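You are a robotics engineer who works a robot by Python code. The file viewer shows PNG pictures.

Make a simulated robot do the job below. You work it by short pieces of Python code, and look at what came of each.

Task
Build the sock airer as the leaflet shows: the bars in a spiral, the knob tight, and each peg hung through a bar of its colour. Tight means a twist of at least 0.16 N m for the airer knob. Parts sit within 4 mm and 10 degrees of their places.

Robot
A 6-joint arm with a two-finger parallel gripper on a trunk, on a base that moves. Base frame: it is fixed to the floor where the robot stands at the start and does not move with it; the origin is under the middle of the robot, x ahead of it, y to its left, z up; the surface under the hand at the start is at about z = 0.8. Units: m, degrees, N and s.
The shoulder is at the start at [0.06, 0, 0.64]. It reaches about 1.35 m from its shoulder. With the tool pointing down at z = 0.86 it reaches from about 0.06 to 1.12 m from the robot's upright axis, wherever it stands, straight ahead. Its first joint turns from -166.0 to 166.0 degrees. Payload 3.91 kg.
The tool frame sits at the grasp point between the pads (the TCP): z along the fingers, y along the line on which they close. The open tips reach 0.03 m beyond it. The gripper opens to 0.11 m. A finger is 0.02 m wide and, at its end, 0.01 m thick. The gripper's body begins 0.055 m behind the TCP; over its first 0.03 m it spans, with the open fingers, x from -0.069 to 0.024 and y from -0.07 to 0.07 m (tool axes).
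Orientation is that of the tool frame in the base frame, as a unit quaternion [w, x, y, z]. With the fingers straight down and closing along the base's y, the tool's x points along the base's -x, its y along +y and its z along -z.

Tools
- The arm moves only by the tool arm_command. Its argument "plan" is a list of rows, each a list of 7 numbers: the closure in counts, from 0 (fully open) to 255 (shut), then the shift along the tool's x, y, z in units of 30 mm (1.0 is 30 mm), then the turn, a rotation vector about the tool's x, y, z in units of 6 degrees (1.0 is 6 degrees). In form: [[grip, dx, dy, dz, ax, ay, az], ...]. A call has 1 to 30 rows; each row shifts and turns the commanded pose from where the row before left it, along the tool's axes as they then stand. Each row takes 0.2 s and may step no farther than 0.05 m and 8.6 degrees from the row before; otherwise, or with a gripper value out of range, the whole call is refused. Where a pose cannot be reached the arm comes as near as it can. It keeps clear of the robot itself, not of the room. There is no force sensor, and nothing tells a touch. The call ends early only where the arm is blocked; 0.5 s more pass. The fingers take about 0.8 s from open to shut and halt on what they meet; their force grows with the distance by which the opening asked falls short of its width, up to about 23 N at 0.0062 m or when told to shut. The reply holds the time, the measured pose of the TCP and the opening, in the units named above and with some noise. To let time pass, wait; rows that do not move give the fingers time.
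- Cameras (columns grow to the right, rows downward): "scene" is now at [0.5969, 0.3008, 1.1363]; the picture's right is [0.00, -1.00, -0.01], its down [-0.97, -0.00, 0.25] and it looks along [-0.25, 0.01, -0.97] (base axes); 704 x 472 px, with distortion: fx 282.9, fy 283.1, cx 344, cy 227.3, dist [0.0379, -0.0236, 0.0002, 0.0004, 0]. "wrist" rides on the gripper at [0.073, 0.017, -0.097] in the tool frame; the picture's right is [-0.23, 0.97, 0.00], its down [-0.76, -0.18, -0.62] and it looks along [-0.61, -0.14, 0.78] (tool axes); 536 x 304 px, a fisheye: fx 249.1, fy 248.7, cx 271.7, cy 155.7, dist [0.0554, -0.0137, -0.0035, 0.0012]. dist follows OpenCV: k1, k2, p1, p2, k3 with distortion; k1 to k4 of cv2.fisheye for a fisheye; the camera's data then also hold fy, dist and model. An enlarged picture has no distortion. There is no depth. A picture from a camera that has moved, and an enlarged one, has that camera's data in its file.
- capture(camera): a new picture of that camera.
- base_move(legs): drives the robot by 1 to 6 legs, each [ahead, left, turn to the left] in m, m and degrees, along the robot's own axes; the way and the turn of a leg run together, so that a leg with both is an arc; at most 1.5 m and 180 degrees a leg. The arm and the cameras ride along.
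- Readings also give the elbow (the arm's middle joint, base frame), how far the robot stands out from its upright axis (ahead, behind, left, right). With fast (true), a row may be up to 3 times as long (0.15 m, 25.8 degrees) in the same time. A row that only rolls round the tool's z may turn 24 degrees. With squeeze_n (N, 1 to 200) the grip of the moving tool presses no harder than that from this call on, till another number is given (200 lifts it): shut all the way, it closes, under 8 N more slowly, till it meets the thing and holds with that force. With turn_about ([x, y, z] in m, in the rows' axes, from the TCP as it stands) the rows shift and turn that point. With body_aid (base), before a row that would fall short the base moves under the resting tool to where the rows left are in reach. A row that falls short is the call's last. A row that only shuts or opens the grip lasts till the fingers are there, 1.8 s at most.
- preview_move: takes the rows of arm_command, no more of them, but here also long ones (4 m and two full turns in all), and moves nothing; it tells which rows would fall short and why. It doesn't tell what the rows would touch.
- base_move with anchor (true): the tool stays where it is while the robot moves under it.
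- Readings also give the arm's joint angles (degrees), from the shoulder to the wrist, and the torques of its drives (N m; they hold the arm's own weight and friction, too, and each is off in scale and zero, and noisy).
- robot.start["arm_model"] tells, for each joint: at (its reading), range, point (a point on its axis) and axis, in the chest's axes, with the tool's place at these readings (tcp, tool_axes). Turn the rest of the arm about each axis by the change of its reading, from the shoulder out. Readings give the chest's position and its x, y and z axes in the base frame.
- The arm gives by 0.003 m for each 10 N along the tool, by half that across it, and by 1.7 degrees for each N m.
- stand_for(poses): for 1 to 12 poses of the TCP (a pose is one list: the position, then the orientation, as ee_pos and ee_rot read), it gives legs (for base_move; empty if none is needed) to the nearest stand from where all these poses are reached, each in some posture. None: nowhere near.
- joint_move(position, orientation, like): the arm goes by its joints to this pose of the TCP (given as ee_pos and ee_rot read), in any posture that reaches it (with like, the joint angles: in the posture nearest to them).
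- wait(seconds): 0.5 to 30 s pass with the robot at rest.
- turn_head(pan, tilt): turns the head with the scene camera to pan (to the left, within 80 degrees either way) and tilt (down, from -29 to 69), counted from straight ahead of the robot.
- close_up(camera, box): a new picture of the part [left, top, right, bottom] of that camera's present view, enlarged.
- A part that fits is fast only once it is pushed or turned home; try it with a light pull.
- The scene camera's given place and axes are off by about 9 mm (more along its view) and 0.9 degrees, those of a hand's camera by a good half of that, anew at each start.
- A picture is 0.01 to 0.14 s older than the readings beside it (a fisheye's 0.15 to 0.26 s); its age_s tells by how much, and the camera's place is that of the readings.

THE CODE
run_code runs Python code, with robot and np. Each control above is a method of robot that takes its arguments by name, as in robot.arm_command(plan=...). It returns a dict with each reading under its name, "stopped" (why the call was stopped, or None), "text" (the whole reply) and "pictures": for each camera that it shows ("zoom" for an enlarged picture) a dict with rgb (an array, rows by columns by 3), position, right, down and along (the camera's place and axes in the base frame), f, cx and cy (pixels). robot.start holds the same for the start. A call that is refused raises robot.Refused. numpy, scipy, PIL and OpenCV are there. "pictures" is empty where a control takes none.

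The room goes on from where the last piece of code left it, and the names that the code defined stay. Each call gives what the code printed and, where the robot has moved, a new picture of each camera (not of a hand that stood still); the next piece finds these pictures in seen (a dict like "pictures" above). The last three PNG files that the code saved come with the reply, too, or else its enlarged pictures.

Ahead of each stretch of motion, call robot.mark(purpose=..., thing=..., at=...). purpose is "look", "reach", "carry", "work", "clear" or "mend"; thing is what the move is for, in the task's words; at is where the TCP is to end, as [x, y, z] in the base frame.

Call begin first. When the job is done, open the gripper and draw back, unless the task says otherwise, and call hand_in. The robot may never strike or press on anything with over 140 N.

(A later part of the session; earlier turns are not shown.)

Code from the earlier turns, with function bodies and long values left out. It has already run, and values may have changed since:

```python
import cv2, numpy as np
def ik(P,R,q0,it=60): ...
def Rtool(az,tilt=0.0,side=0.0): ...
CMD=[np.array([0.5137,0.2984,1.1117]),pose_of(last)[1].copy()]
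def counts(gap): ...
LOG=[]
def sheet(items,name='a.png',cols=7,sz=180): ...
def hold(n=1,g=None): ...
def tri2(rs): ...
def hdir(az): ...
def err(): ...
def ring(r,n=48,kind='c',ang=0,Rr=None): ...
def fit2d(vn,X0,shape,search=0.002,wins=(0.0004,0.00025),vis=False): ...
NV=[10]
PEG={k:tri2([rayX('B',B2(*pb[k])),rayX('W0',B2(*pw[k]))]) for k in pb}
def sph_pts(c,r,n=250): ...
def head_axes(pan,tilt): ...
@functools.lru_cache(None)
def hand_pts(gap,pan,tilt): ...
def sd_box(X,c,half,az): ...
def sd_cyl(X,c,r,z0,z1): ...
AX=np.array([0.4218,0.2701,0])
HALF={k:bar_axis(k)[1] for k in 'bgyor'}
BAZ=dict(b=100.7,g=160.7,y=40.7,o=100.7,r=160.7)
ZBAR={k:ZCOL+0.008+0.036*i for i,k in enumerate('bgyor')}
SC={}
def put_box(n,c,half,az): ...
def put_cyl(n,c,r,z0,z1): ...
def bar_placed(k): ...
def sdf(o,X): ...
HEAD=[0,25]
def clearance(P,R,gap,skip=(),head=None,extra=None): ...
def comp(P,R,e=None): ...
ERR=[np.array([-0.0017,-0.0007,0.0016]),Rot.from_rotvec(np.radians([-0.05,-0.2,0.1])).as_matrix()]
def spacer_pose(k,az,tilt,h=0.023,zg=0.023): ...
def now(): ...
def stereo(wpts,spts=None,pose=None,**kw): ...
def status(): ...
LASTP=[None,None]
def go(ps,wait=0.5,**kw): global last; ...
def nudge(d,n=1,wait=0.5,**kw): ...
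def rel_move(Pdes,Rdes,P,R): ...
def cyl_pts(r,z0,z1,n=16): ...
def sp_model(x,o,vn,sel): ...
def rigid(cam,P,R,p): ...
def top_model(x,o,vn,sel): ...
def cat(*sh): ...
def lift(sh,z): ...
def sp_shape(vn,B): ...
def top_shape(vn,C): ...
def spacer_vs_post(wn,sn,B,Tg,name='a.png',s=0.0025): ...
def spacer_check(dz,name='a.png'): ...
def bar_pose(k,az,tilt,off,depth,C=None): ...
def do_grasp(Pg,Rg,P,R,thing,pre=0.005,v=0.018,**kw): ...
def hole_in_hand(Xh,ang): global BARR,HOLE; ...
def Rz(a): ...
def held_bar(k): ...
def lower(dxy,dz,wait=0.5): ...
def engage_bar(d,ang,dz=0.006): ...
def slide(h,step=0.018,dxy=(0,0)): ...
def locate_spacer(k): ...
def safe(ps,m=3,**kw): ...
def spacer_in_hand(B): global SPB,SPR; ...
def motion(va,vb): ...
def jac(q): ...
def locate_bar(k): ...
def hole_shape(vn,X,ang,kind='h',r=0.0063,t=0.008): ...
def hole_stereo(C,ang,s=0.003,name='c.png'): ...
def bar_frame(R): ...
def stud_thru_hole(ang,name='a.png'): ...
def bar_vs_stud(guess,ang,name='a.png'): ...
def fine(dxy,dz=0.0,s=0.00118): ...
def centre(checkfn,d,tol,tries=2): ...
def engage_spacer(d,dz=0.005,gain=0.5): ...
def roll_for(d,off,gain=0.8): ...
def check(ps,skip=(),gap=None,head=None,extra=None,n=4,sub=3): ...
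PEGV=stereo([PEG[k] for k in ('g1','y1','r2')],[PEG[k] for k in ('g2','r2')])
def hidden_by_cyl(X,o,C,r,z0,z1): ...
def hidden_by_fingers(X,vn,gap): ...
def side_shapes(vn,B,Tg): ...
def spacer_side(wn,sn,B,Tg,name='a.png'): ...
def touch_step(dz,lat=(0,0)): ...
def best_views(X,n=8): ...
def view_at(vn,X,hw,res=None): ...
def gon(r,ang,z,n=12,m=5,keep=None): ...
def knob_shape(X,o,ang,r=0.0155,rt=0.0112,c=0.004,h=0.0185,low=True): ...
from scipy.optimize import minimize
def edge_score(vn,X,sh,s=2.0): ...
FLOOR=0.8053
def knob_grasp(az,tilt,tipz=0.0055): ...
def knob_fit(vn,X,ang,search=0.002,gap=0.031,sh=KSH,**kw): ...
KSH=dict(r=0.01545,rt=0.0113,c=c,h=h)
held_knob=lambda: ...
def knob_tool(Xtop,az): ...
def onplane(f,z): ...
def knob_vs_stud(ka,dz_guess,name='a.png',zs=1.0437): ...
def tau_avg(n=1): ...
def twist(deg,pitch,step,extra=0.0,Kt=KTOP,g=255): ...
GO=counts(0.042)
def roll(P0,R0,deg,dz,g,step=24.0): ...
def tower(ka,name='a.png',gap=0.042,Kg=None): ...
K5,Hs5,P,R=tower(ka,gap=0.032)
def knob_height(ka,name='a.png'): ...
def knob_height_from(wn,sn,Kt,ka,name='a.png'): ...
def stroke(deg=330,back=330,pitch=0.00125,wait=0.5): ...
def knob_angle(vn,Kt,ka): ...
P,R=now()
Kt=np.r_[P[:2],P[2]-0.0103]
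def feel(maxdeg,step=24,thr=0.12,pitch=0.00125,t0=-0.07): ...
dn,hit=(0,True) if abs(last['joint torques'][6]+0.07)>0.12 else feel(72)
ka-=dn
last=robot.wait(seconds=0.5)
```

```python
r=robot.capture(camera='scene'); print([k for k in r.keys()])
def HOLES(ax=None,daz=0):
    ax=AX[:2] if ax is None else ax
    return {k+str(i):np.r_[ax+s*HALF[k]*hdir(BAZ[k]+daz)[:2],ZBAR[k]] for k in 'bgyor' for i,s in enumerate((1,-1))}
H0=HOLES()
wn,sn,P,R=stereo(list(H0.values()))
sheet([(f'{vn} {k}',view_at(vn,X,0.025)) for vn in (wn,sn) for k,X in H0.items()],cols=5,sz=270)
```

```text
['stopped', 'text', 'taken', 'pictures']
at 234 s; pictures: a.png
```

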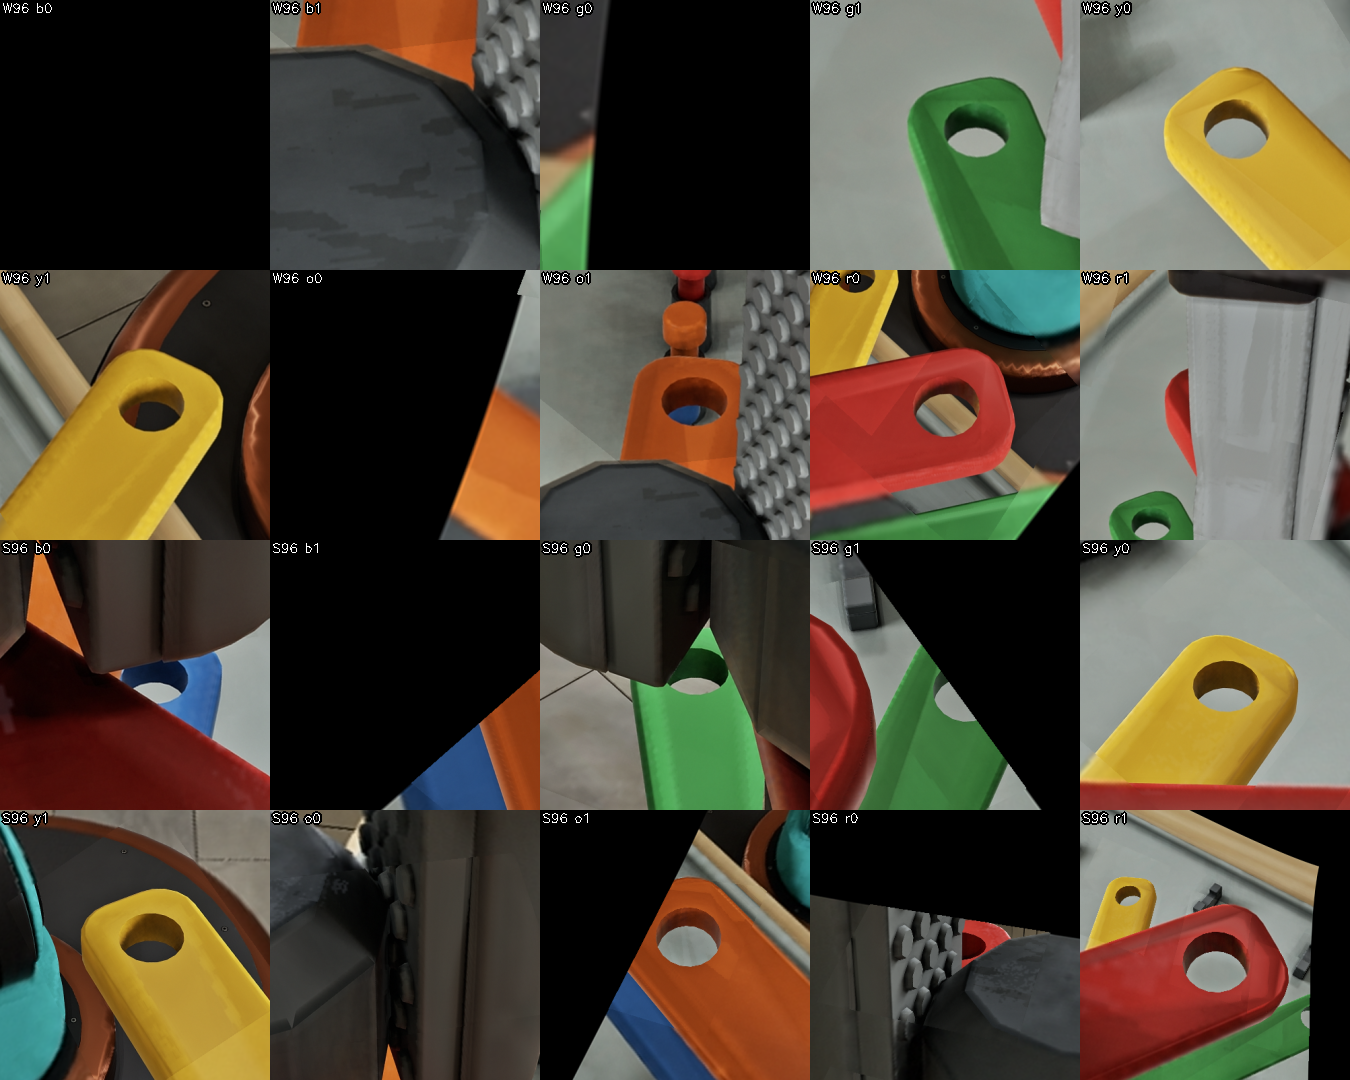

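```python
def hole_fit(vn,X,search=0.006): return fit2d(vn,X,ring(0.0061,60),search=search)
for k,vs in (('y0',(wn,sn)),('y1',(wn,sn)),('o1',(wn,sn)),('g1',(wn,)),('r0',(wn,)),('r1',(sn,)),('b0',(sn,))):
    fs=[hole_fit(vn,H0[k]) for vn in vs]
    X=tri2([(f['o'],f['d']) for f in fs]) if len(fs)>1 else onplane(fs[0],H0[k][2])
    v=X-np.r_[0.4213,0.2698,0]; print(k,X,'r %.1f az %.2f'%(np.linalg.norm(v[:2])*1000,np.degrees(np.arctan2(v[1],v[0]))%180),[round(f['inl'],2) for f in fs])
Kt=np.r_[P[:2],P[2]-0.0103]
w2,s2,P,R=stereo([Kt],[Kt,Kt-[0,0,0.012]])
print(knob_angle(s2,Kt,ka),knob_angle(w2,Kt,ka))
T=[robot.wait(seconds=0.5)['joint torques'][6] for _ in range(6)]; print(T,np.mean(T))
import re
T7=[]
for t in LOG:
    m=re.search(r'joint torques: \[(.*)\]',t); j=re.search(r'joint angles: \[(.*)\]',t)
    if m: T7.append((float(j.group(1).split(',')[6]),float(m.group(1).split(',')[6])))
T7=np.array(T7); print(T7[-30:].T); print('mean',T7[:-1,1].mean(),T7[:-1,1].std())
sheet([(vn,view_at(vn,Kt-[0,0,0.012],0.028)) for vn in (w2,s2)],sz=500)
```

```text
y0 [0.4938 0.3274 0.9729] r 92.6 az 38.51 [0.82, 0.6]
y1 [0.3483 0.211  0.9728] r 93.8 az 38.84 [0.75, 0.88]
o1 [0.4327 0.1951 1.0089] r 75.6 az 98.70 [1.0, 0.78]
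g1 [0.525  0.2276 0.9357] r 111.9 az 157.84 [0.85]
r0 [0.3669 0.2897 1.0437] r 57.9 az 159.96 [0.72]
r1 [0.4743 0.2482 1.0437] r 57.2 az 157.85 [0.57]
b0 [0.4015 0.3983 0.8997] r 130.0 az 98.77 [0.52]
[(0.5130434782608696, 12), (0.5, 10), (0.4396551724137931, 14)] [(0.5757575757575758, 10), (0.553030303030303, 12), (0.48484848484848486, 14)]
[0.1, 0.11, 0.1, 0.1, 0.09, 0.08] 0.09666666666666666
[[ -13.7   -13.9    -8.3    -8.3    -8.2    -8.3    -8.1   -38.5   -38.2  -112.2  -111.7  -111.5  -111.5  -111.4     5.2     5.    -66.5   -66.1
   -65.9   -65.9   158.9  -167.1  -167.1   163.   -167.1   163.   -167.2   163.2  -167.3    90.7 ]
 [  -0.05   -0.09   -0.15   -0.06   -0.11   -0.11   -0.13   -0.04   -0.06   -0.06   -0.1    -0.03   -0.12   -0.08   -0.12   -0.04   -0.06   -0.12
    -0.13   -0.08   -0.05    0.01   -0.08   -0.05   -0.01   -0.14   -0.04   -0.13   -0.08    0.11]]
mean -0.08605504587155964 0.03642305824319104
at 237 s; pictures: scene, wrist, a.png
```

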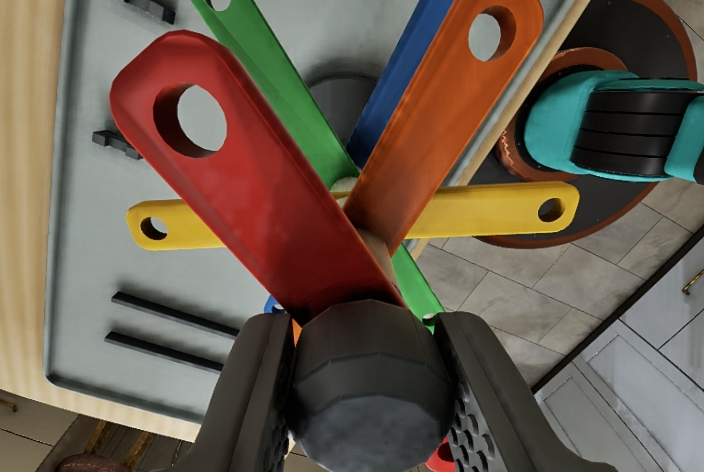

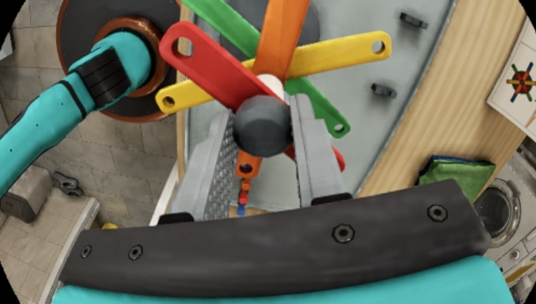

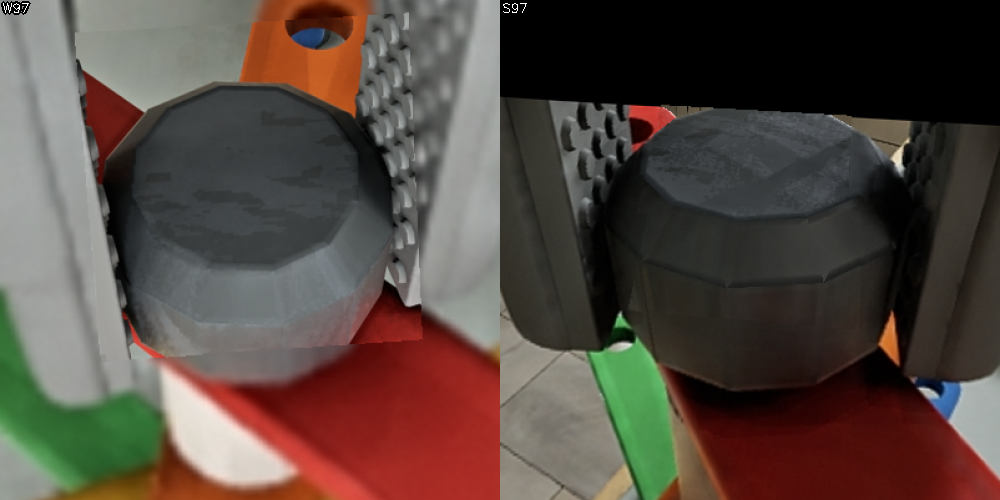

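```python
def knob_ang_fine(vn,Kt,ka,rng=range(-14,16,1)):
    # sharpness of the fit over the angle; the mean of the best ones
    sc=np.array([knob_fit(vn,Kt,ka+da,sh=KSH,search=0.0015)['inl'] for da in rng]); a=np.radians(np.array(list(rng))*12)
    w=np.maximum(sc-np.median(sc),0)**2; return np.degrees(np.angle((w*np.exp(1j*a)).sum()))/12
kabs=(ka+knob_ang_fine(w2,Kt,ka,range(-14,16,2)))%30; print('knob flats at',kabs)
robot.mark(purpose='work', thing='knob', at=LASTP[0].tolist())
for s in (17,4,4):
    go(roll(CMD[0].copy(),CMD[1].copy(),s,0.0001,255),wait=0)
    P,R=now(); Kt=np.r_[P[:2],P[2]-0.0103]; Hn=HOLES(np.array([0.4213,0.2698]),-2)
    w2,s2,P,R=stereo([Kt],[Hn['y0'],Hn['y1']])
    a,b=[onplane(hole_fit(s2,Hn[k]),0.9727) for k in ('y0','y1')]
    print('   knob flats at %.1f'%((ka+knob_ang_fine(w2,Kt,ka,range(-14,16,2)))%30),'yellow az %.1f'%np.degrees(np.arctan2(*(a-b)[[1,0]])),'hand az %.1f'%(np.degrees(np.arctan2(R[1,0],R[0,0]))%30))
T=[robot.wait(seconds=0.5)['joint torques'][6] for _ in range(3)]; print(T,np.mean(T))
sheet([(vn,view_at(vn,Kt-[0,0,0.012],0.028)) for vn in (w2,s2)],sz=400)
```

```text
knob flats at 16.996526837475358
t 237.8 tcp [0.4207 0.2694 1.0767] err mm [-1.31 -2.21  1.71] rot [ 0.15 -0.04  0.99] gap 0.0302 q [-36.8, -13.9, 0.0, 102.9, 0.0, 91.2, 107.2] tau [1.47, -12.61, 0.33, -18.12, -0.15, -0.39, 0.21]
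   knob flats at 14.7 yellow az 38.7 hand az 19.8
t 238.3 tcp [0.4205 0.2695 1.0765] err mm [-1.5  -2.11  1.6 ] rot [0.13 0.02 1.33] gap 0.0306 q [-36.9, -13.9, 0.0, 102.8, 0.0, 91.2, 110.8] tau [1.49, -12.59, 0.19, -18.08, 0.02, -0.46, 0.35]
   knob flats at 15.5 yellow az 38.6 hand az 16.1
t 238.9 tcp [0.4202 0.2697 1.0769] err mm [-1.76 -1.95  2.08] rot [0.1  0.1  0.91] gap 0.0308 q [-36.9, -13.8, 0.0, 102.8, 0.0, 91.3, 115.2] tau [1.75, -12.5, 0.32, -18.14, -0.01, -0.37, 0.15]
   knob flats at 15.3 yellow az 38.6 hand az 11.7
[0.22, 0.28, 0.32] 0.2733333333333334
at 240 s; pictures: scene, wrist, a.png
```

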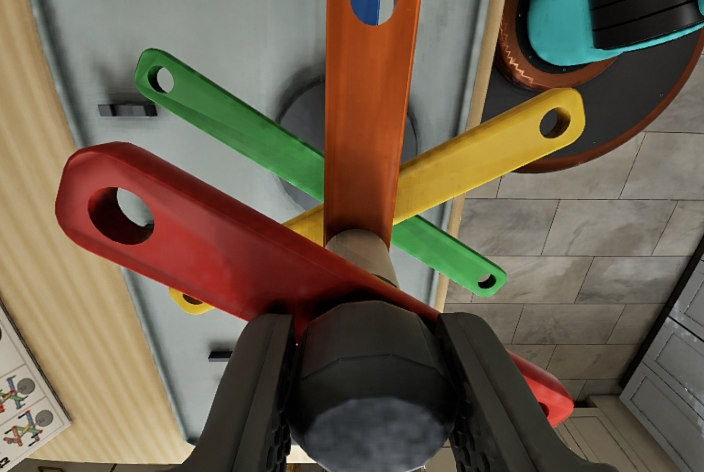

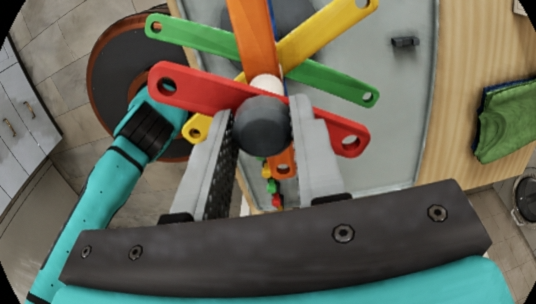

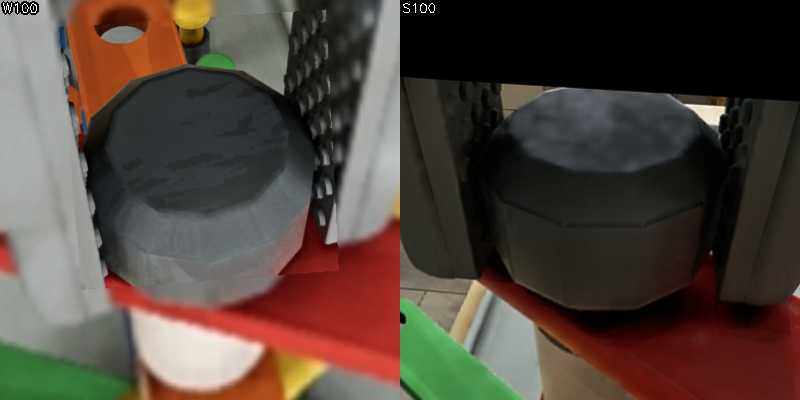

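```python
print(type(PEGV), PEGV if not isinstance(PEGV,dict) else list(PEGV.items())[:3])
print({k:v for k,v in PEG.items()}); print(SC['pegb1'])
it=[]
for k in ('g1','b1','b2','y2'):
    X=np.array(PEG[k])-[0,0,0.02]
    for _,vn,dist,el in best_views(X,4): it.append((f'{k} {vn} {el:.0f}',view_at(vn,X,0.04)))
sheet(it,cols=4,sz=330)
```

```text
<class 'tuple'> ('W75', 'S75', array([ 0.3905, -0.0166,  0.8779]), array([[-0.9822, -0.1881, -0.0011],
       [-0.1881,  0.9822, -0.0001],
       [ 0.0011,  0.0001, -1.    ]]))
{'o1': array([0.4646, 0.0996, 0.8581]), 'b1': array([0.4724, 0.0604, 0.8586]), 'o2': array([0.4793, 0.0224, 0.86  ]), 'r1': array([ 0.487 , -0.0194,  0.8575]), 'b2': array([ 0.4947, -0.0574,  0.8589]), 'g1': array([0.4014, 0.0881, 0.8593]), 'y1': array([0.4094, 0.05  , 0.8606]), 'g2': array([0.4163, 0.0098, 0.8596]), 'r2': array([ 0.4237, -0.0294,  0.8595]), 'y2': array([ 0.4315, -0.0682,  0.86  ])}
('c', array([0.4724, 0.0604, 0.8586]), 0.009, 0.8053, np.float64(0.8585721917268105))
at 240 s; pictures: a.png
```

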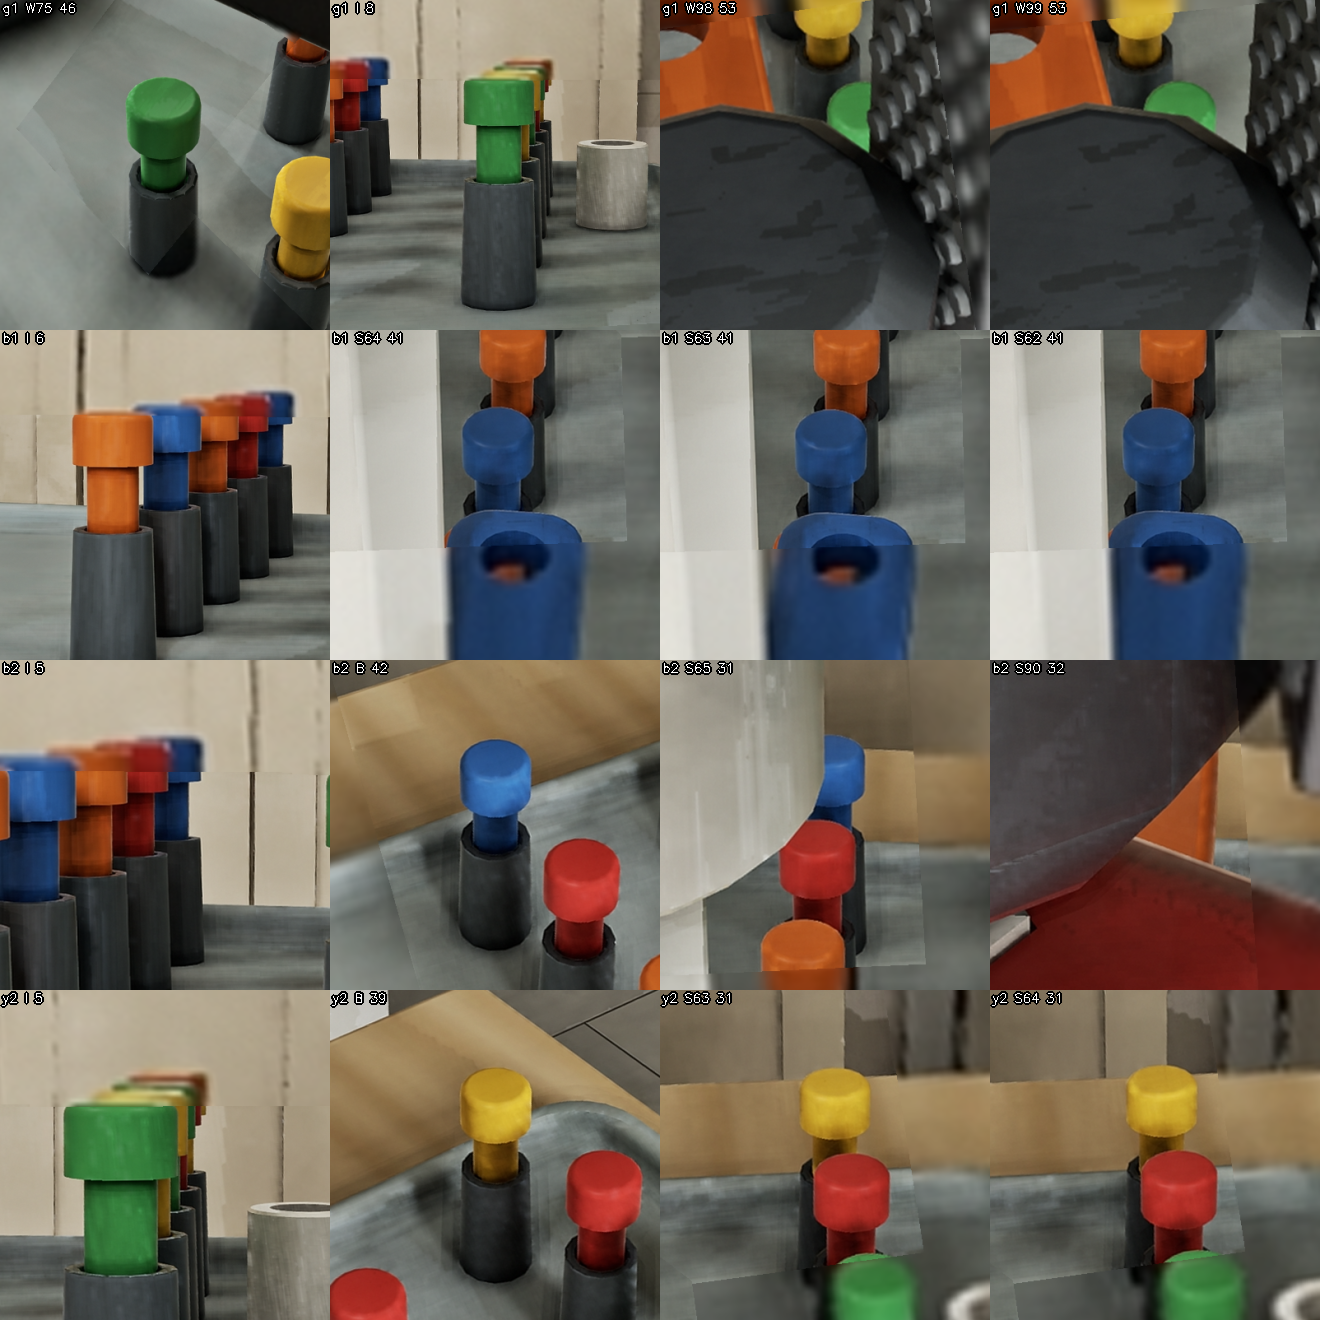

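```python
AX=np.array([0.4213,0.2697,AX[2]]) if len(AX)>2 else np.array([0.4213,0.2697])
BAZ.update(b=98.7,g=158.7,y=38.7,o=98.7,r=158.9)
for k in 'bgyor': bar_placed(k)
put_cyl('knob',np.r_[AX[:2],1.067],0.016,1.0437,1.0675)
HL=HOLES()
for k,X in HL.items(): print(k,X)
PTOP=0.860; PH=0.011; PL=0.055
def peg_tool(top,az,tilt):
    R=Rtool(az,tilt); t=np.radians(tilt)
    z=top[2]-PH+0.0005+0.03*np.cos(t)+0.0103*abs(np.sin(t))
    s=(z-(top[2]-0.005))/np.cos(t)
    return np.r_[np.asarray(top)[:2]-R[:2,2]*s,z],R
def qfor(P,R,az):
    j1=-np.degrees(np.arctan2(P[1],P[0]-0.06)); q=np.array([j1,-10,0,110,0,80,((180-az-j1+180)%360)-180]); return ik(P,R,q)[0]
def feas(top,skip,dzs,tilts=(0,10,15,20,25),azs=range(-180,180,15)):
    out={}
    for tilt in tilts:
        for az in azs:
            P,R=peg_tool(top,az,tilt); c=min(min([x[0] for x in clearance(P+[0,0,dz],R,0.03,skip=skip)]+[30]) for dz in dzs)
            out[az,tilt]=c
    return out
import time; t_=time.time()
FH={}
for k,X in HL.items():
    FH[k]=feas(X+[0,0,PH+0.0015],(('finger','bar'+k[0]),),(0,0.016,0.032,0.048))
    print(k)
    for tilt in (0,10,15,20,25): print('  ',tilt,[(az,int(c)) for (az,t),c in FH[k].items() if t==tilt and c>7])
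print(time.time()-t_)
```

```text
b0 [0.4016 0.3984 0.8997]
b1 [0.441  0.141  0.8997]
g0 [0.3167 0.3105 0.9357]
g1 [0.5259 0.2289 0.9357]
y0 [0.4948 0.3285 0.9717]
y1 [0.3478 0.2109 0.9717]
o0 [0.4098 0.3449 1.0077]
o1 [0.4328 0.1945 1.0077]
r0 [0.3671 0.2906 1.0437]
r1 [0.4755 0.2488 1.0437]
b0
   0 []
   10 [(-120, 15), (-105, 19), (-90, 21), (-75, 19), (-60, 19), (-45, 17), (-30, 7)]
   15 [(-135, 13), (-120, 22), (-105, 27), (-90, 27), (-75, 26), (-60, 26), (-45, 23), (-30, 15)]
   20 [(-150, 10), (-135, 20), (-120, 29), (-105, 30), (-90, 30), (-75, 30), (-60, 30), (-45, 29), (-30, 22), (-15, 11)]
   25 [(-150, 16), (-135, 23), (-120, 30), (-105, 30), (-90, 30), (-75, 30), (-60, 30), (-45, 30), (-30, 25), (-15, 17), (0, 8)]
b1
   0 []
   10 [(60, 15), (75, 19), (90, 21), (105, 19), (120, 19), (135, 17), (150, 7)]
   15 [(45, 13), (60, 22), (75, 27), (90, 27), (105, 26), (120, 26), (135, 23), (150, 15)]
   20 [(30, 10), (45, 20), (60, 29), (75, 30), (90, 30), (105, 30), (120, 30), (135, 29), (150, 22), (165, 11)]
   25 [(-180, 8), (30, 16), (45, 23), (60, 30), (75, 30), (90, 30), (105, 30), (120, 30), (135, 30), (150, 25), (165, 17)]
g0
   0 [(-45, 9)]
   10 [(-60, 16), (-45, 19), (-30, 21), (-15, 21), (0, 19), (15, 17), (30, 7)]
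   15 [(-75, 13), (-60, 22), (-45, 27), (-30, 27), (-15, 26), (0, 26), (15, 23), (30, 15)]
   20 [(-90, 10), (-75, 21), (-60, 29), (-45, 30), (-30, 30), (-15, 30), (0, 30), (15, 29), (30, 22), (45, 11)]
   25 [(-90, 16), (-75, 23), (-60, 30), (-45, 30), (-30, 30), (-15, 30), (0, 30), (15, 30), (30, 25), (45, 17), (60, 8)]
g1
   0 [(135, 9)]
   10 [(-180, 19), (-165, 17), (-150, 7), (120, 16), (135, 19), (150, 21), (165, 21)]
   15 [(-180, 26), (-165, 23), (-150, 15), (105, 13), (120, 22), (135, 27), (150, 27), (165, 26)]
   20 [(-180, 30), (-165, 29), (-150, 22), (-135, 11), (90, 10), (105, 21), (120, 29), (135, 30), (150, 30), (165, 30)]
   25 [(-180, 30), (-165, 30), (-150, 25), (-135, 17), (-120, 8), (90, 16), (105, 23), (120, 30), (135, 30), (150, 30), (165, 30)]
y0
   0 [(-180, 15), (-165, 16), (-150, 18), (-135, 18), (-120, 18), (-105, 18), (-90, 21), (-75, 13), (-60, 16), (-45, 15), (-30, 13), (-15, 16), (135, 14), (150, 13), (165, 16)]
   10 [(-180, 22), (-165, 25), (-150, 30), (-135, 30), (-120, 30), (-105, 30), (-90, 30), (-75, 22), (-60, 17), (-45, 12), (-30, 8), (135, 11), (150, 13), (165, 19)]
   15 [(-180, 24), (-165, 30), (-150, 30), (-135, 30), (-120, 30), (-105, 30), (-90, 30), (-75, 28), (-60, 19), (-45, 9), (135, 8), (150, 12), (165, 19)]
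   20 [(-180, 26), (-165, 30), (-150, 30), (-135, 30), (-120, 30), (-105, 30), (-90, 30), (-75, 30), (-60, 21), (150, 12), (165, 20)]
   25 [(-180, 30), (-165, 30), (-150, 30), (-135, 30), (-120, 30), (-105, 30), (-90, 30), (-75, 30), (-60, 20), (150, 12), (165, 22)]
y1
   0 [(-45, 14), (-30, 13), (-15, 16), (0, 15), (15, 16), (30, 18), (45, 18), (60, 18), (75, 18), (90, 21), (105, 13), (120, 16), (135, 15), (150, 13), (165, 16)]
   10 [(-45, 11), (-30, 13), (-15, 19), (0, 22), (15, 25), (30, 30), (45, 30), (60, 30), (75, 30), (90, 30), (105, 22), (120, 17), (135, 12), (150, 8)]
   15 [(-45, 8), (-30, 12), (-15, 19), (0, 24), (15, 30), (30, 30), (45, 30), (60, 30), (75, 30), (90, 30), (105, 28), (120, 19), (135, 9)]
   20 [(-30, 12), (-15, 20), (0, 26), (15, 30), (30, 30), (45, 30), (60, 30), (75, 30), (90, 30), (105, 30), (120, 21)]
   25 [(-30, 12), (-15, 22), (0, 30), (15, 30), (30, 30), (45, 30), (60, 30), (75, 30), (90, 30), (105, 30), (120, 20)]
o0
   0 [(-180, 19), (-165, 21), (-150, 25), (-135, 27), (-120, 30), (-105, 30), (-90, 30), (-75, 26), (-60, 21), (-45, 19), (-30, 19), (-15, 20), (0, 19), (15, 21), (30, 21), (45, 13), (150, 11), (165, 20)]
   10 [(-180, 20), (-165, 23), (-150, 26), (-135, 30), (-120, 30), (-105, 30), (-90, 30), (-75, 28), (-60, 23), (-45, 21), (-30, 20), (-15, 19), (0, 17), (15, 18), (30, 12), (45, 11), (150, 8), (165, 20)]
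   15 [(-180, 21), (-165, 24), (-150, 27), (-135, 30), (-120, 30), (-105, 30), (-90, 30), (-75, 29), (-60, 24), (-45, 21), (-30, 20), (-15, 19), (0, 16), (15, 15), (30, 9), (45, 7), (165, 20)]
   20 [(-180, 21), (-165, 24), (-150, 28), (-135, 30), (-120, 30), (-105, 30), (-90, 30), (-75, 30), (-60, 25), (-45, 22), (-30, 20), (-15, 18), (0, 15), (15, 13), (165, 18)]
   25 [(-180, 22), (-165, 26), (-150, 29), (-135, 30), (-120, 30), (-105, 30), (-90, 30), (-75, 30), (-60, 26), (-45, 22), (-30, 21), (-15, 18), (0, 14), (15, 11), (165, 17)]
o1
   0 [(-180, 19), (-165, 21), (-150, 21), (-135, 13), (-30, 11), (-15, 20), (0, 19), (15, 21), (30, 25), (45, 27), (60, 30), (75, 30), (90, 30), (105, 26), (120, 21), (135, 19), (150, 19), (165, 20)]
   10 [(-180, 17), (-165, 18), (-150, 12), (-135, 11), (-30, 8), (-15, 20), (0, 20), (15, 23), (30, 26), (45, 30), (60, 30), (75, 30), (90, 30), (105, 28), (120, 23), (135, 21), (150, 20), (165, 19)]
   15 [(-180, 16), (-165, 15), (-150, 9), (-135, 7), (-15, 20), (0, 21), (15, 24), (30, 27), (45, 30), (60, 30), (75, 30), (90, 30), (105, 29), (120, 24), (135, 21), (150, 20), (165, 19)]
   20 [(-180, 15), (-165, 13), (-15, 18), (0, 21), (15, 24), (30, 28), (45, 30), (60, 30), (75, 30), (90, 30), (105, 30), (120, 25), (135, 22), (150, 20), (165, 18)]
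   25 [(-180, 14), (-165, 11), (-15, 17), (0, 22), (15, 26), (30, 29), (45, 30), (60, 30), (75, 30), (90, 30), (105, 30), (120, 26), (135, 22), (150, 21), (165, 18)]
r0
   0 [(-180, 27), (-165, 20), (-150, 12), (-135, 8), (-120, 8), (-105, 8), (-90, 7), (-75, 11), (-60, 19), (-45, 26), (-30, 30), (-15, 30), (0, 27), (15, 20), (30, 12), (45, 8), (60, 8), (75, 8), (90, 7), (105, 11), (120, 19), (135, 26), (150, 30), (165, 30)]
   10 [(-180, 24), (-165, 17), (-150, 10), (-120, 8), (-105, 8), (-90, 9), (-75, 14), (-60, 20), (-45, 26), (-30, 30), (-15, 30), (0, 27), (15, 21), (30, 15), (45, 9), (60, 8), (75, 8), (105, 9), (120, 16), (135, 23), (150, 27), (165, 27)]
   15 [(-180, 22), (-165, 15), (-150, 8), (-120, 8), (-105, 8), (-90, 9), (-75, 15), (-60, 20), (-45, 26), (-30, 30), (-15, 30), (0, 27), (15, 21), (30, 16), (45, 10), (60, 8), (75, 8), (105, 7), (120, 14), (135, 21), (150, 23), (165, 23)]
   20 [(-180, 20), (-165, 13), (-150, 7), (-120, 8), (-105, 9), (-90, 11), (-75, 16), (-60, 20), (-45, 26), (-30, 30), (-15, 30), (0, 27), (15, 21), (30, 16), (45, 12), (60, 9), (75, 8), (120, 11), (135, 19), (150, 20), (165, 20)]
   25 [(-180, 17), (-165, 11), (-120, 8), (-105, 9), (-90, 12), (-75, 16), (-60, 21), (-45, 27), (-30, 30), (-15, 30), (0, 28), (15, 22), (30, 17), (45, 13), (60, 9), (75, 8), (120, 9), (135, 16), (150, 18), (165, 17)]
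r1
   0 [(-180, 27), (-165, 20), (-150, 12), (-135, 8), (-120, 8), (-105, 8), (-90, 7), (-75, 11), (-60, 19), (-45, 26), (-30, 30), (-15, 30), (0, 27), (15, 20), (30, 12), (45, 8), (60, 8), (75, 8), (90, 7), (105, 11), (120, 19), (135, 26), (150, 30), (165, 30)]
   10 [(-180, 27), (-165, 21), (-150, 15), (-135, 9), (-120, 8), (-105, 8), (-75, 9), (-60, 16), (-45, 23), (-30, 27), (-15, 27), (0, 24), (15, 17), (30, 10), (60, 8), (75, 8), (90, 9), (105, 14), (120, 20), (135, 26), (150, 30), (165, 30)]
   15 [(-180, 27), (-165, 21), (-150, 16), (-135, 10), (-120, 8), (-105, 8), (-75, 7), (-60, 14), (-45, 21), (-30, 23), (-15, 23), (0, 22), (15, 15), (30, 8), (60, 8), (75, 8), (90, 9), (105, 15), (120, 20), (135, 26), (150, 30), (165, 30)]
   20 [(-180, 27), (-165, 21), (-150, 16), (-135, 12), (-120, 9), (-105, 8), (-60, 11), (-45, 19), (-30, 20), (-15, 20), (0, 20), (15, 13), (30, 7), (60, 8), (75, 9), (90, 11), (105, 16), (120, 20), (135, 26), (150, 30), (165, 30)]
   25 [(-180, 28), (-165, 22), (-150, 17), (-135, 13), (-120, 9), (-105, 8), (-60, 9), (-45, 16), (-30, 18), (-15, 17), (0, 17), (15, 11), (60, 8), (75, 9), (90, 12), (105, 16), (120, 21), (135, 27), (150, 30), (165, 30)]
109.34610223770142
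at 240 s; pictures: none, as the robot has not moved
```

```python
for k in PEG: PEG[k][2]=PTOP; put_cyl('peg'+k,PEG[k],0.009,FLOOR,PTOP)
FP={}
for k,X in PEG.items():
    tilt=10 if k[0] in 'bg' else 0
    FP[k]=feas(X,('peg'+k,),(0,0.03,0.06),tilts=(tilt,),azs=range(30,360,15))
    print(k,tilt,[(az,int(c)) for (az,t),c in FP[k].items()])
print(HEAD, clearance(*peg_tool(PEG['b1'],105,10),0.03,skip=('pegb1',))[:4])
```

```text
o1 0 [(30, 0), (45, 0), (60, 3), (75, 9), (90, 13), (105, -3), (120, -3), (135, -3), (150, 6), (165, 3), (180, 0), (195, 0), (210, 0), (225, 0), (240, 3), (255, 0), (270, -3), (285, -3), (300, -3), (315, -3), (330, 7), (345, 3)]
b1 10 [(30, 2), (45, 3), (60, 9), (75, 14), (90, 18), (105, 20), (120, 15), (135, 11), (150, 5), (165, 1), (180, 3), (195, 4), (210, 2), (225, 3), (240, 9), (255, 2), (270, -3), (285, -3), (300, -3), (315, -3), (330, 4), (345, 2)]
o2 0 [(30, 2), (45, 4), (60, 10), (75, 15), (90, 19), (105, 21), (120, 17), (135, 12), (150, 6), (165, 2), (180, 3), (195, 4), (210, 2), (225, 4), (240, 10), (255, 15), (270, 19), (285, 21), (300, 17), (315, 12), (330, 6), (345, 2)]
r1 0 [(30, 2), (45, 4), (60, 9), (75, 15), (90, 19), (105, 22), (120, 17), (135, 13), (150, 6), (165, 2), (180, 3), (195, 4), (210, 2), (225, 4), (240, 9), (255, 15), (270, 19), (285, 22), (300, 17), (315, 13), (330, 6), (345, 2)]
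b2 10 [(30, 2), (45, 3), (60, 9), (75, 14), (90, 19), (105, 21), (120, 17), (135, 12), (150, 6), (165, 2), (180, 3), (195, 4), (210, 2), (225, 3), (240, 8), (255, 14), (270, 18), (285, 20), (300, 16), (315, 11), (330, 5), (345, 2)]
g1 10 [(30, 2), (45, 3), (60, 8), (75, 11), (90, 12), (105, 8), (120, 16), (135, 12), (150, 6), (165, 2), (180, 3), (195, 4), (210, 1), (225, -3), (240, -3), (255, -3), (270, -4), (285, -2), (300, -3), (315, -3), (330, 6), (345, 2)]
y1 0 [(30, 2), (45, 4), (60, 9), (75, 15), (90, 19), (105, 21), (120, 17), (135, 13), (150, 7), (165, 2), (180, 3), (195, 4), (210, 2), (225, 4), (240, 5), (255, 5), (270, 5), (285, 6), (300, 17), (315, 13), (330, 7), (345, 2)]
g2 10 [(30, 3), (45, 4), (60, 9), (75, 15), (90, 19), (105, 21), (120, 17), (135, 12), (150, 6), (165, 3), (180, 4), (195, 5), (210, 3), (225, 4), (240, 10), (255, 16), (270, 16), (285, 11), (300, 17), (315, 12), (330, 6), (345, 3)]
r2 0 [(30, 3), (45, 4), (60, 10), (75, 16), (90, 20), (105, 22), (120, 18), (135, 13), (150, 7), (165, 3), (180, 4), (195, 5), (210, 3), (225, 4), (240, 10), (255, 16), (270, 20), (285, 22), (300, 18), (315, 13), (330, 7), (345, 3)]
y2 0 [(30, 3), (45, 4), (60, 10), (75, 16), (90, 20), (105, 22), (120, 18), (135, 13), (150, 7), (165, 3), (180, 4), (195, 5), (210, 3), (225, 4), (240, 10), (255, 16), (270, 20), (285, 22), (300, 18), (315, 13), (330, 7), (345, 3)]
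[0, 25] [(20.4, 'finger', 'pego2'), (22.6, 'finger', 'pego1'), (23.9, 'finger', 'pegy1'), (31.7, 'head', 'pegr1')]
at 240 s; pictures: none, as the robot has not moved
```

```python
from scipy.ndimage import map_coordinates
from scipy.special import comb
G0=np.array([0.15,-0.25,0.78]); GRES=0.003; GN=np.array([200,280,150])
def build_grid(skip=()):
    D=np.full(GN,0.05,np.float32)
    for on,o in SC.items():
        if on in skip: continue
        # coarse bounds of the solid
        I=np.stack(np.meshgrid(*[np.arange(0,n,6) for n in GN],indexing='ij'),-1).reshape(-1,3); m=sdf(o,G0+I*GRES)<0.05
        if not m.any(): continue
        lo=np.maximum(I[m].min(0)-6,0); hi=np.minimum(I[m].max(0)+7,GN)
        I=np.stack(np.meshgrid(*[np.arange(a,b) for a,b in zip(lo,hi)],indexing='ij'),-1)
        s=tuple(slice(a,b) for a,b in zip(lo,hi)); D[s]=np.minimum(D[s],sdf(o,G0+I.reshape(-1,3)*GRES).reshape(I.shape[:3]))
    return D
def gclear(D,poses,pts):
    X=np.stack([P+pts@R.T for P,R in poses]); I=((X-G0)/GRES).reshape(-1,3).T
    return map_coordinates(D,I,order=1,mode='constant',cval=0.05).reshape(len(poses),-1).min(1)
def bez(C,s):
    n=len(C)-1; return (comb(n,np.arange(n+1))*s[:,None]**np.arange(n+1)*(1-s[:,None])**(n-np.arange(n+1)))@np.array(C)
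def route(Pa,aa,Pb,ab,D,gap,extra=None,da=(0,0,1),db=(0,0,1),la=0.05,lb=0.04,margin=0.02,v=0.046,w=8.3):
    """true poses from (Pa,(az,tilt)) to (Pb,(az,tilt)); leaves along da and arrives against db"""
    hp=hand_pts(round(gap,3),*HEAD); pts=np.vstack([p[::3] for p in hp.values()]+([extra] if extra is not None else []))
    Pa,Pb,da,db=map(lambda x:np.asarray(x,float),(Pa,Pb,da,db)); aa,ab=np.array(aa,float),np.array(ab,float)
    def path(x,n):
        C=[Pa,Pa+da*(la+abs(x[0])),Pa+da*la+(Pb-Pa)*0.25+x[1:4],Pb+db*lb+(Pa-Pb)*0.25+x[4:7],Pb+db*(lb+abs(x[7])),Pb]
        s=np.linspace(0,1,400); PP=bez(C,s); L=np.r_[0,np.cumsum(np.linalg.norm(np.diff(PP,axis=0),axis=1))]; u=L/L[-1]
        u0=min(0.25,0.012/L[-1]); t=np.clip((u-u0)/(1-2*u0),0,1); t=t+np.clip(x[8]*10,-0.9,0.9)*t*(1-t)
        A=aa+(ab-aa)*t[:,None]; c=np.r_[0,np.cumsum(np.maximum(np.diff(L)/v,np.linalg.norm(np.diff(A,axis=0),axis=1)/w))]
        cs=np.linspace(0,c[-1],n) if np.isscalar(n) else n(c[-1])
        f=lambda Y:np.stack([np.interp(cs,c,y) for y in Y.T],1)
        acc=np.linalg.norm(np.diff(f(PP),2,axis=0),axis=1)
        return [(p,Rtool(*a)) for p,a in zip(f(PP),f(A))],c[-1],np.interp(cs,c,L),L[-1],acc
    c0,c1=gclear(D,[(Pa,Rtool(*aa)),(Pb,Rtool(*ab))],pts)
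    def cost(x):
        ps,c,l,L,acc=path(x,26); cl=gclear(D,ps,pts); m=np.minimum(margin,np.minimum(c0-0.001+np.maximum(l-0.02,0)*0.2,c1-0.001+np.maximum(L-l-0.02,0)*0.3))
        return c+L*8+300*np.maximum(m-cl,0).sum()+2000*(acc**2).sum()
    best=None
    for x0 in ([0,0,0,0,0,0,0,0,0],[0.05,0,0,0.15,0,0,0.15,0.05,0],[0.02,0.2,0,0.08,0.2,0,0.08,0.02,0],[0.02,-0.2,0,0.08,-0.2,0,0.08,0.02,0]):
        x0=np.array(x0,float); r=minimize(cost,x0,method='Nelder-Mead',options=dict(maxfev=260,initial_simplex=np.vstack([x0,x0+0.04*np.eye(9)])))
        if best is None or r.fun<best.fun: best=r
    x0=best.x; best=minimize(cost,x0,method='Nelder-Mead',options=dict(maxfev=400,initial_simplex=np.vstack([x0,x0+0.02*np.eye(9)])))
    def cs(tot):
        n=int(np.ceil(tot-0.4)); return np.r_[np.linspace(0,tot-0.4,n+1)[1:],tot]
    ps,c,l,L,acc=path(best.x,cs); print('  route %.2f m, %d rows, top z %.3f, clearance'%(L,len(ps),max(p[0][2] for p in ps)),(gclear(D,ps,pts)*1000).round(0))
    return ps
def az_tilt(R,near):
    y=R[:,1]; az=np.degrees(np.arctan2(y[1],y[0]))+90; az=near+((az-near+180)%360-180)
    return az,np.degrees(np.arctan2(R[:,2]@hdir(az),-R[2,2]))
t_=time.time(); D=build_grid(('pegb1',)); print(time.time()-t_)
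P,R=now(); a0=az_tilt(R,100); print(a0)
GP=counts(0.030)
Pg,Rg=peg_tool(PEG['b1'],105,10)
rt=route(P,(a0[0],0),Pg+[0,0,0.012],(105,10),D,0.042); print(time.time()-t_)
print(np.array([p for p,_ in rt]))
```

```text
2.8023734092712402
(np.float64(101.56532670068918), np.float64(-0.09273107246249143))
  route 0.32 m, 8 rows, top z 1.085, clearance [12. 27. 20. 44. 50. 37. 29. 23.]
32.19746685028076
[[0.4272 0.2329 1.0851]
 [0.4344 0.1931 1.0703]
 [0.4406 0.157  1.0478]
 [0.4459 0.1261 1.0182]
 [0.4508 0.103  0.9823]
 [0.4582 0.0855 0.9436]
 [0.4706 0.0623 0.9095]
 [0.4736 0.056  0.8928]]
at 240 s; pictures: none, as the robot has not moved
```

```python
def cmd_of(rt,g):
    g=np.broadcast_to(np.asarray(g,float),(len(rt),))
    return [(*comp(P,R),float(gi)) for (P,R),gi in zip(rt,g)]
ERR[0]=np.array([-0.0018,-0.0008,0.0028])
up=np.array([0,0,1.])
P1=P+up*0.022
rt=[(P1,Rtool(a0[0],0))]+route(P1,(a0[0],0),Pg+up*0.036,(105,10),D,0.036,la=0.025,lb=0.05)+[(Pg+up*0.022,Rg),(Pg+up*0.016,Rg)]
ps=cmd_of(rt,np.r_[GO,GO,np.full(len(rt)-2,GP)])
print(np.array([p for p,_ in rt]))
if safe(ps,m=1.5,n=6):
    robot.mark(purpose='clear', thing='knob', at=P1.tolist())
    go(hold(1,GO),wait=0)
    robot.mark(purpose='reach', thing='blue peg', at=Pg.tolist())
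    go(ps)
    wn,sn,P,R=stereo(list(PEG.values())+[HL['b1']])
    sheet([(f'{vn} {k}',view_at(vn,X-[0,0,0.008],0.02)) for vn in (wn,sn) for k,X in PEG.items()],cols=5,sz=250)
```

```text
route 0.30 m, 8 rows, top z 1.091, clearance [15. 22. 21. 36. 50. 50. 50. 37.]
[[0.4202 0.2697 1.0989]
 [0.4297 0.2341 1.0906]
 [0.4401 0.1977 1.0765]
 [0.449  0.1647 1.0557]
 [0.4555 0.1365 1.0276]
 [0.4616 0.1097 0.9981]
 [0.4673 0.0843 0.9672]
 [0.4723 0.0619 0.9341]
 [0.4736 0.056  0.9168]
 [0.4736 0.056  0.9028]
 [0.4736 0.056  0.8968]]
  clearance [(('finger', 'knob'), (-10.0, 0)), (('finger', 'stud'), (1.4, 0)), (('finger', 'barr'), (6.5, 0)), (('finger', 'post'), (6.6, 0)), (('finger', 'pegb1'), (9.1, 10)), (('finger', 'sp4'), (14.5, 0))]
  rows 11 q min [-37. -17.   0. 101.   0.  74.  75.] max [ -3. -13.   0. 124.  10.  93. 115.]
NOT RUN
at 240 s; pictures: scene, wrist
```

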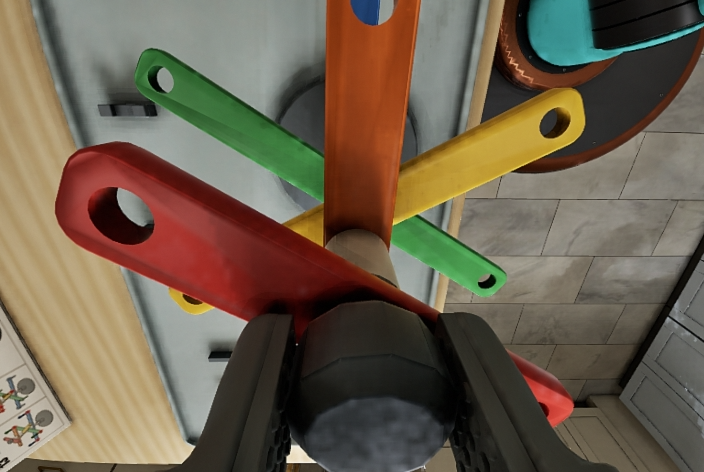

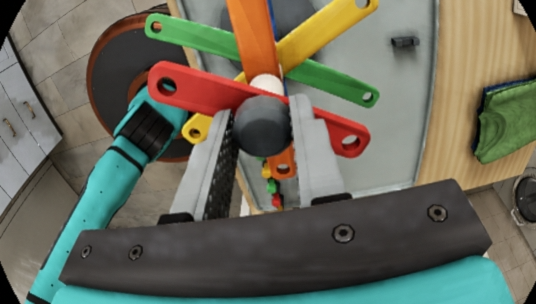

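```python
if check(ps[:3],gap=0.042)>3 and check(ps,gap=0.03,skip=(('finger','knob'),))>3:
    robot.mark(purpose='clear', thing='knob', at=P1.tolist())
    go(hold(1,GO),wait=0)
    robot.mark(purpose='reach', thing='blue peg', at=Pg.tolist())
    go(ps)
    wn,sn,P,R=stereo(list(PEG.values())+[HL['b1']])
    sheet([(f'{vn} {k}',view_at(vn,X-[0,0,0.008],0.02)) for vn in (wn,sn) for k,X in PEG.items()],cols=5,sz=250)
```

```text
clearance [(('finger', 'knob'), (4.0, 0)), (('finger', 'barr'), (6.5, 0)), (('finger', 'post'), (14.0, 0)), (('finger', 'stud'), (15.4, 0))]
  rows 3 q min [-37. -16.   0. 101.   0.  90. 103.] max [-26. -13.   0. 105.   4.  93. 115.]
  clearance [(('finger', 'barr'), (6.5, 0)), (('finger', 'pegb1'), (9.1, 10)), (('finger', 'post'), (9.2, 0)), (('finger', 'stud'), (9.4, 0))]
  rows 11 q min [-37. -17.   0. 101.   0.  74.  75.] max [ -3. -13.   0. 124.  10.  93. 115.]
t 241.0 tcp [0.4205 0.2705 1.0767] err mm [-1.53 -1.14  1.91] rot [0.06 0.15 0.42] gap 0.0418 q [-36.9, -13.8, 0.0, 102.8, 0.0, 91.3, 115.8] tau [0.85, -13.47, 0.49, -17.76, -0.01, -0.25, -0.06]
t 244.1 tcp [0.475  0.056  0.8959] err mm [-0.4  -0.84  1.91] rot [-0.02 -0.04  0.29] gap 0.0297 q [-2.9, -15.2, 0.0, 123.3, 10.1, 74.3, 74.9] tau [1.01, -11.73, 0.3, -17.75, 0.13, -0.31, -0.09]
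at 244 s; pictures: scene, wrist, a.png
```

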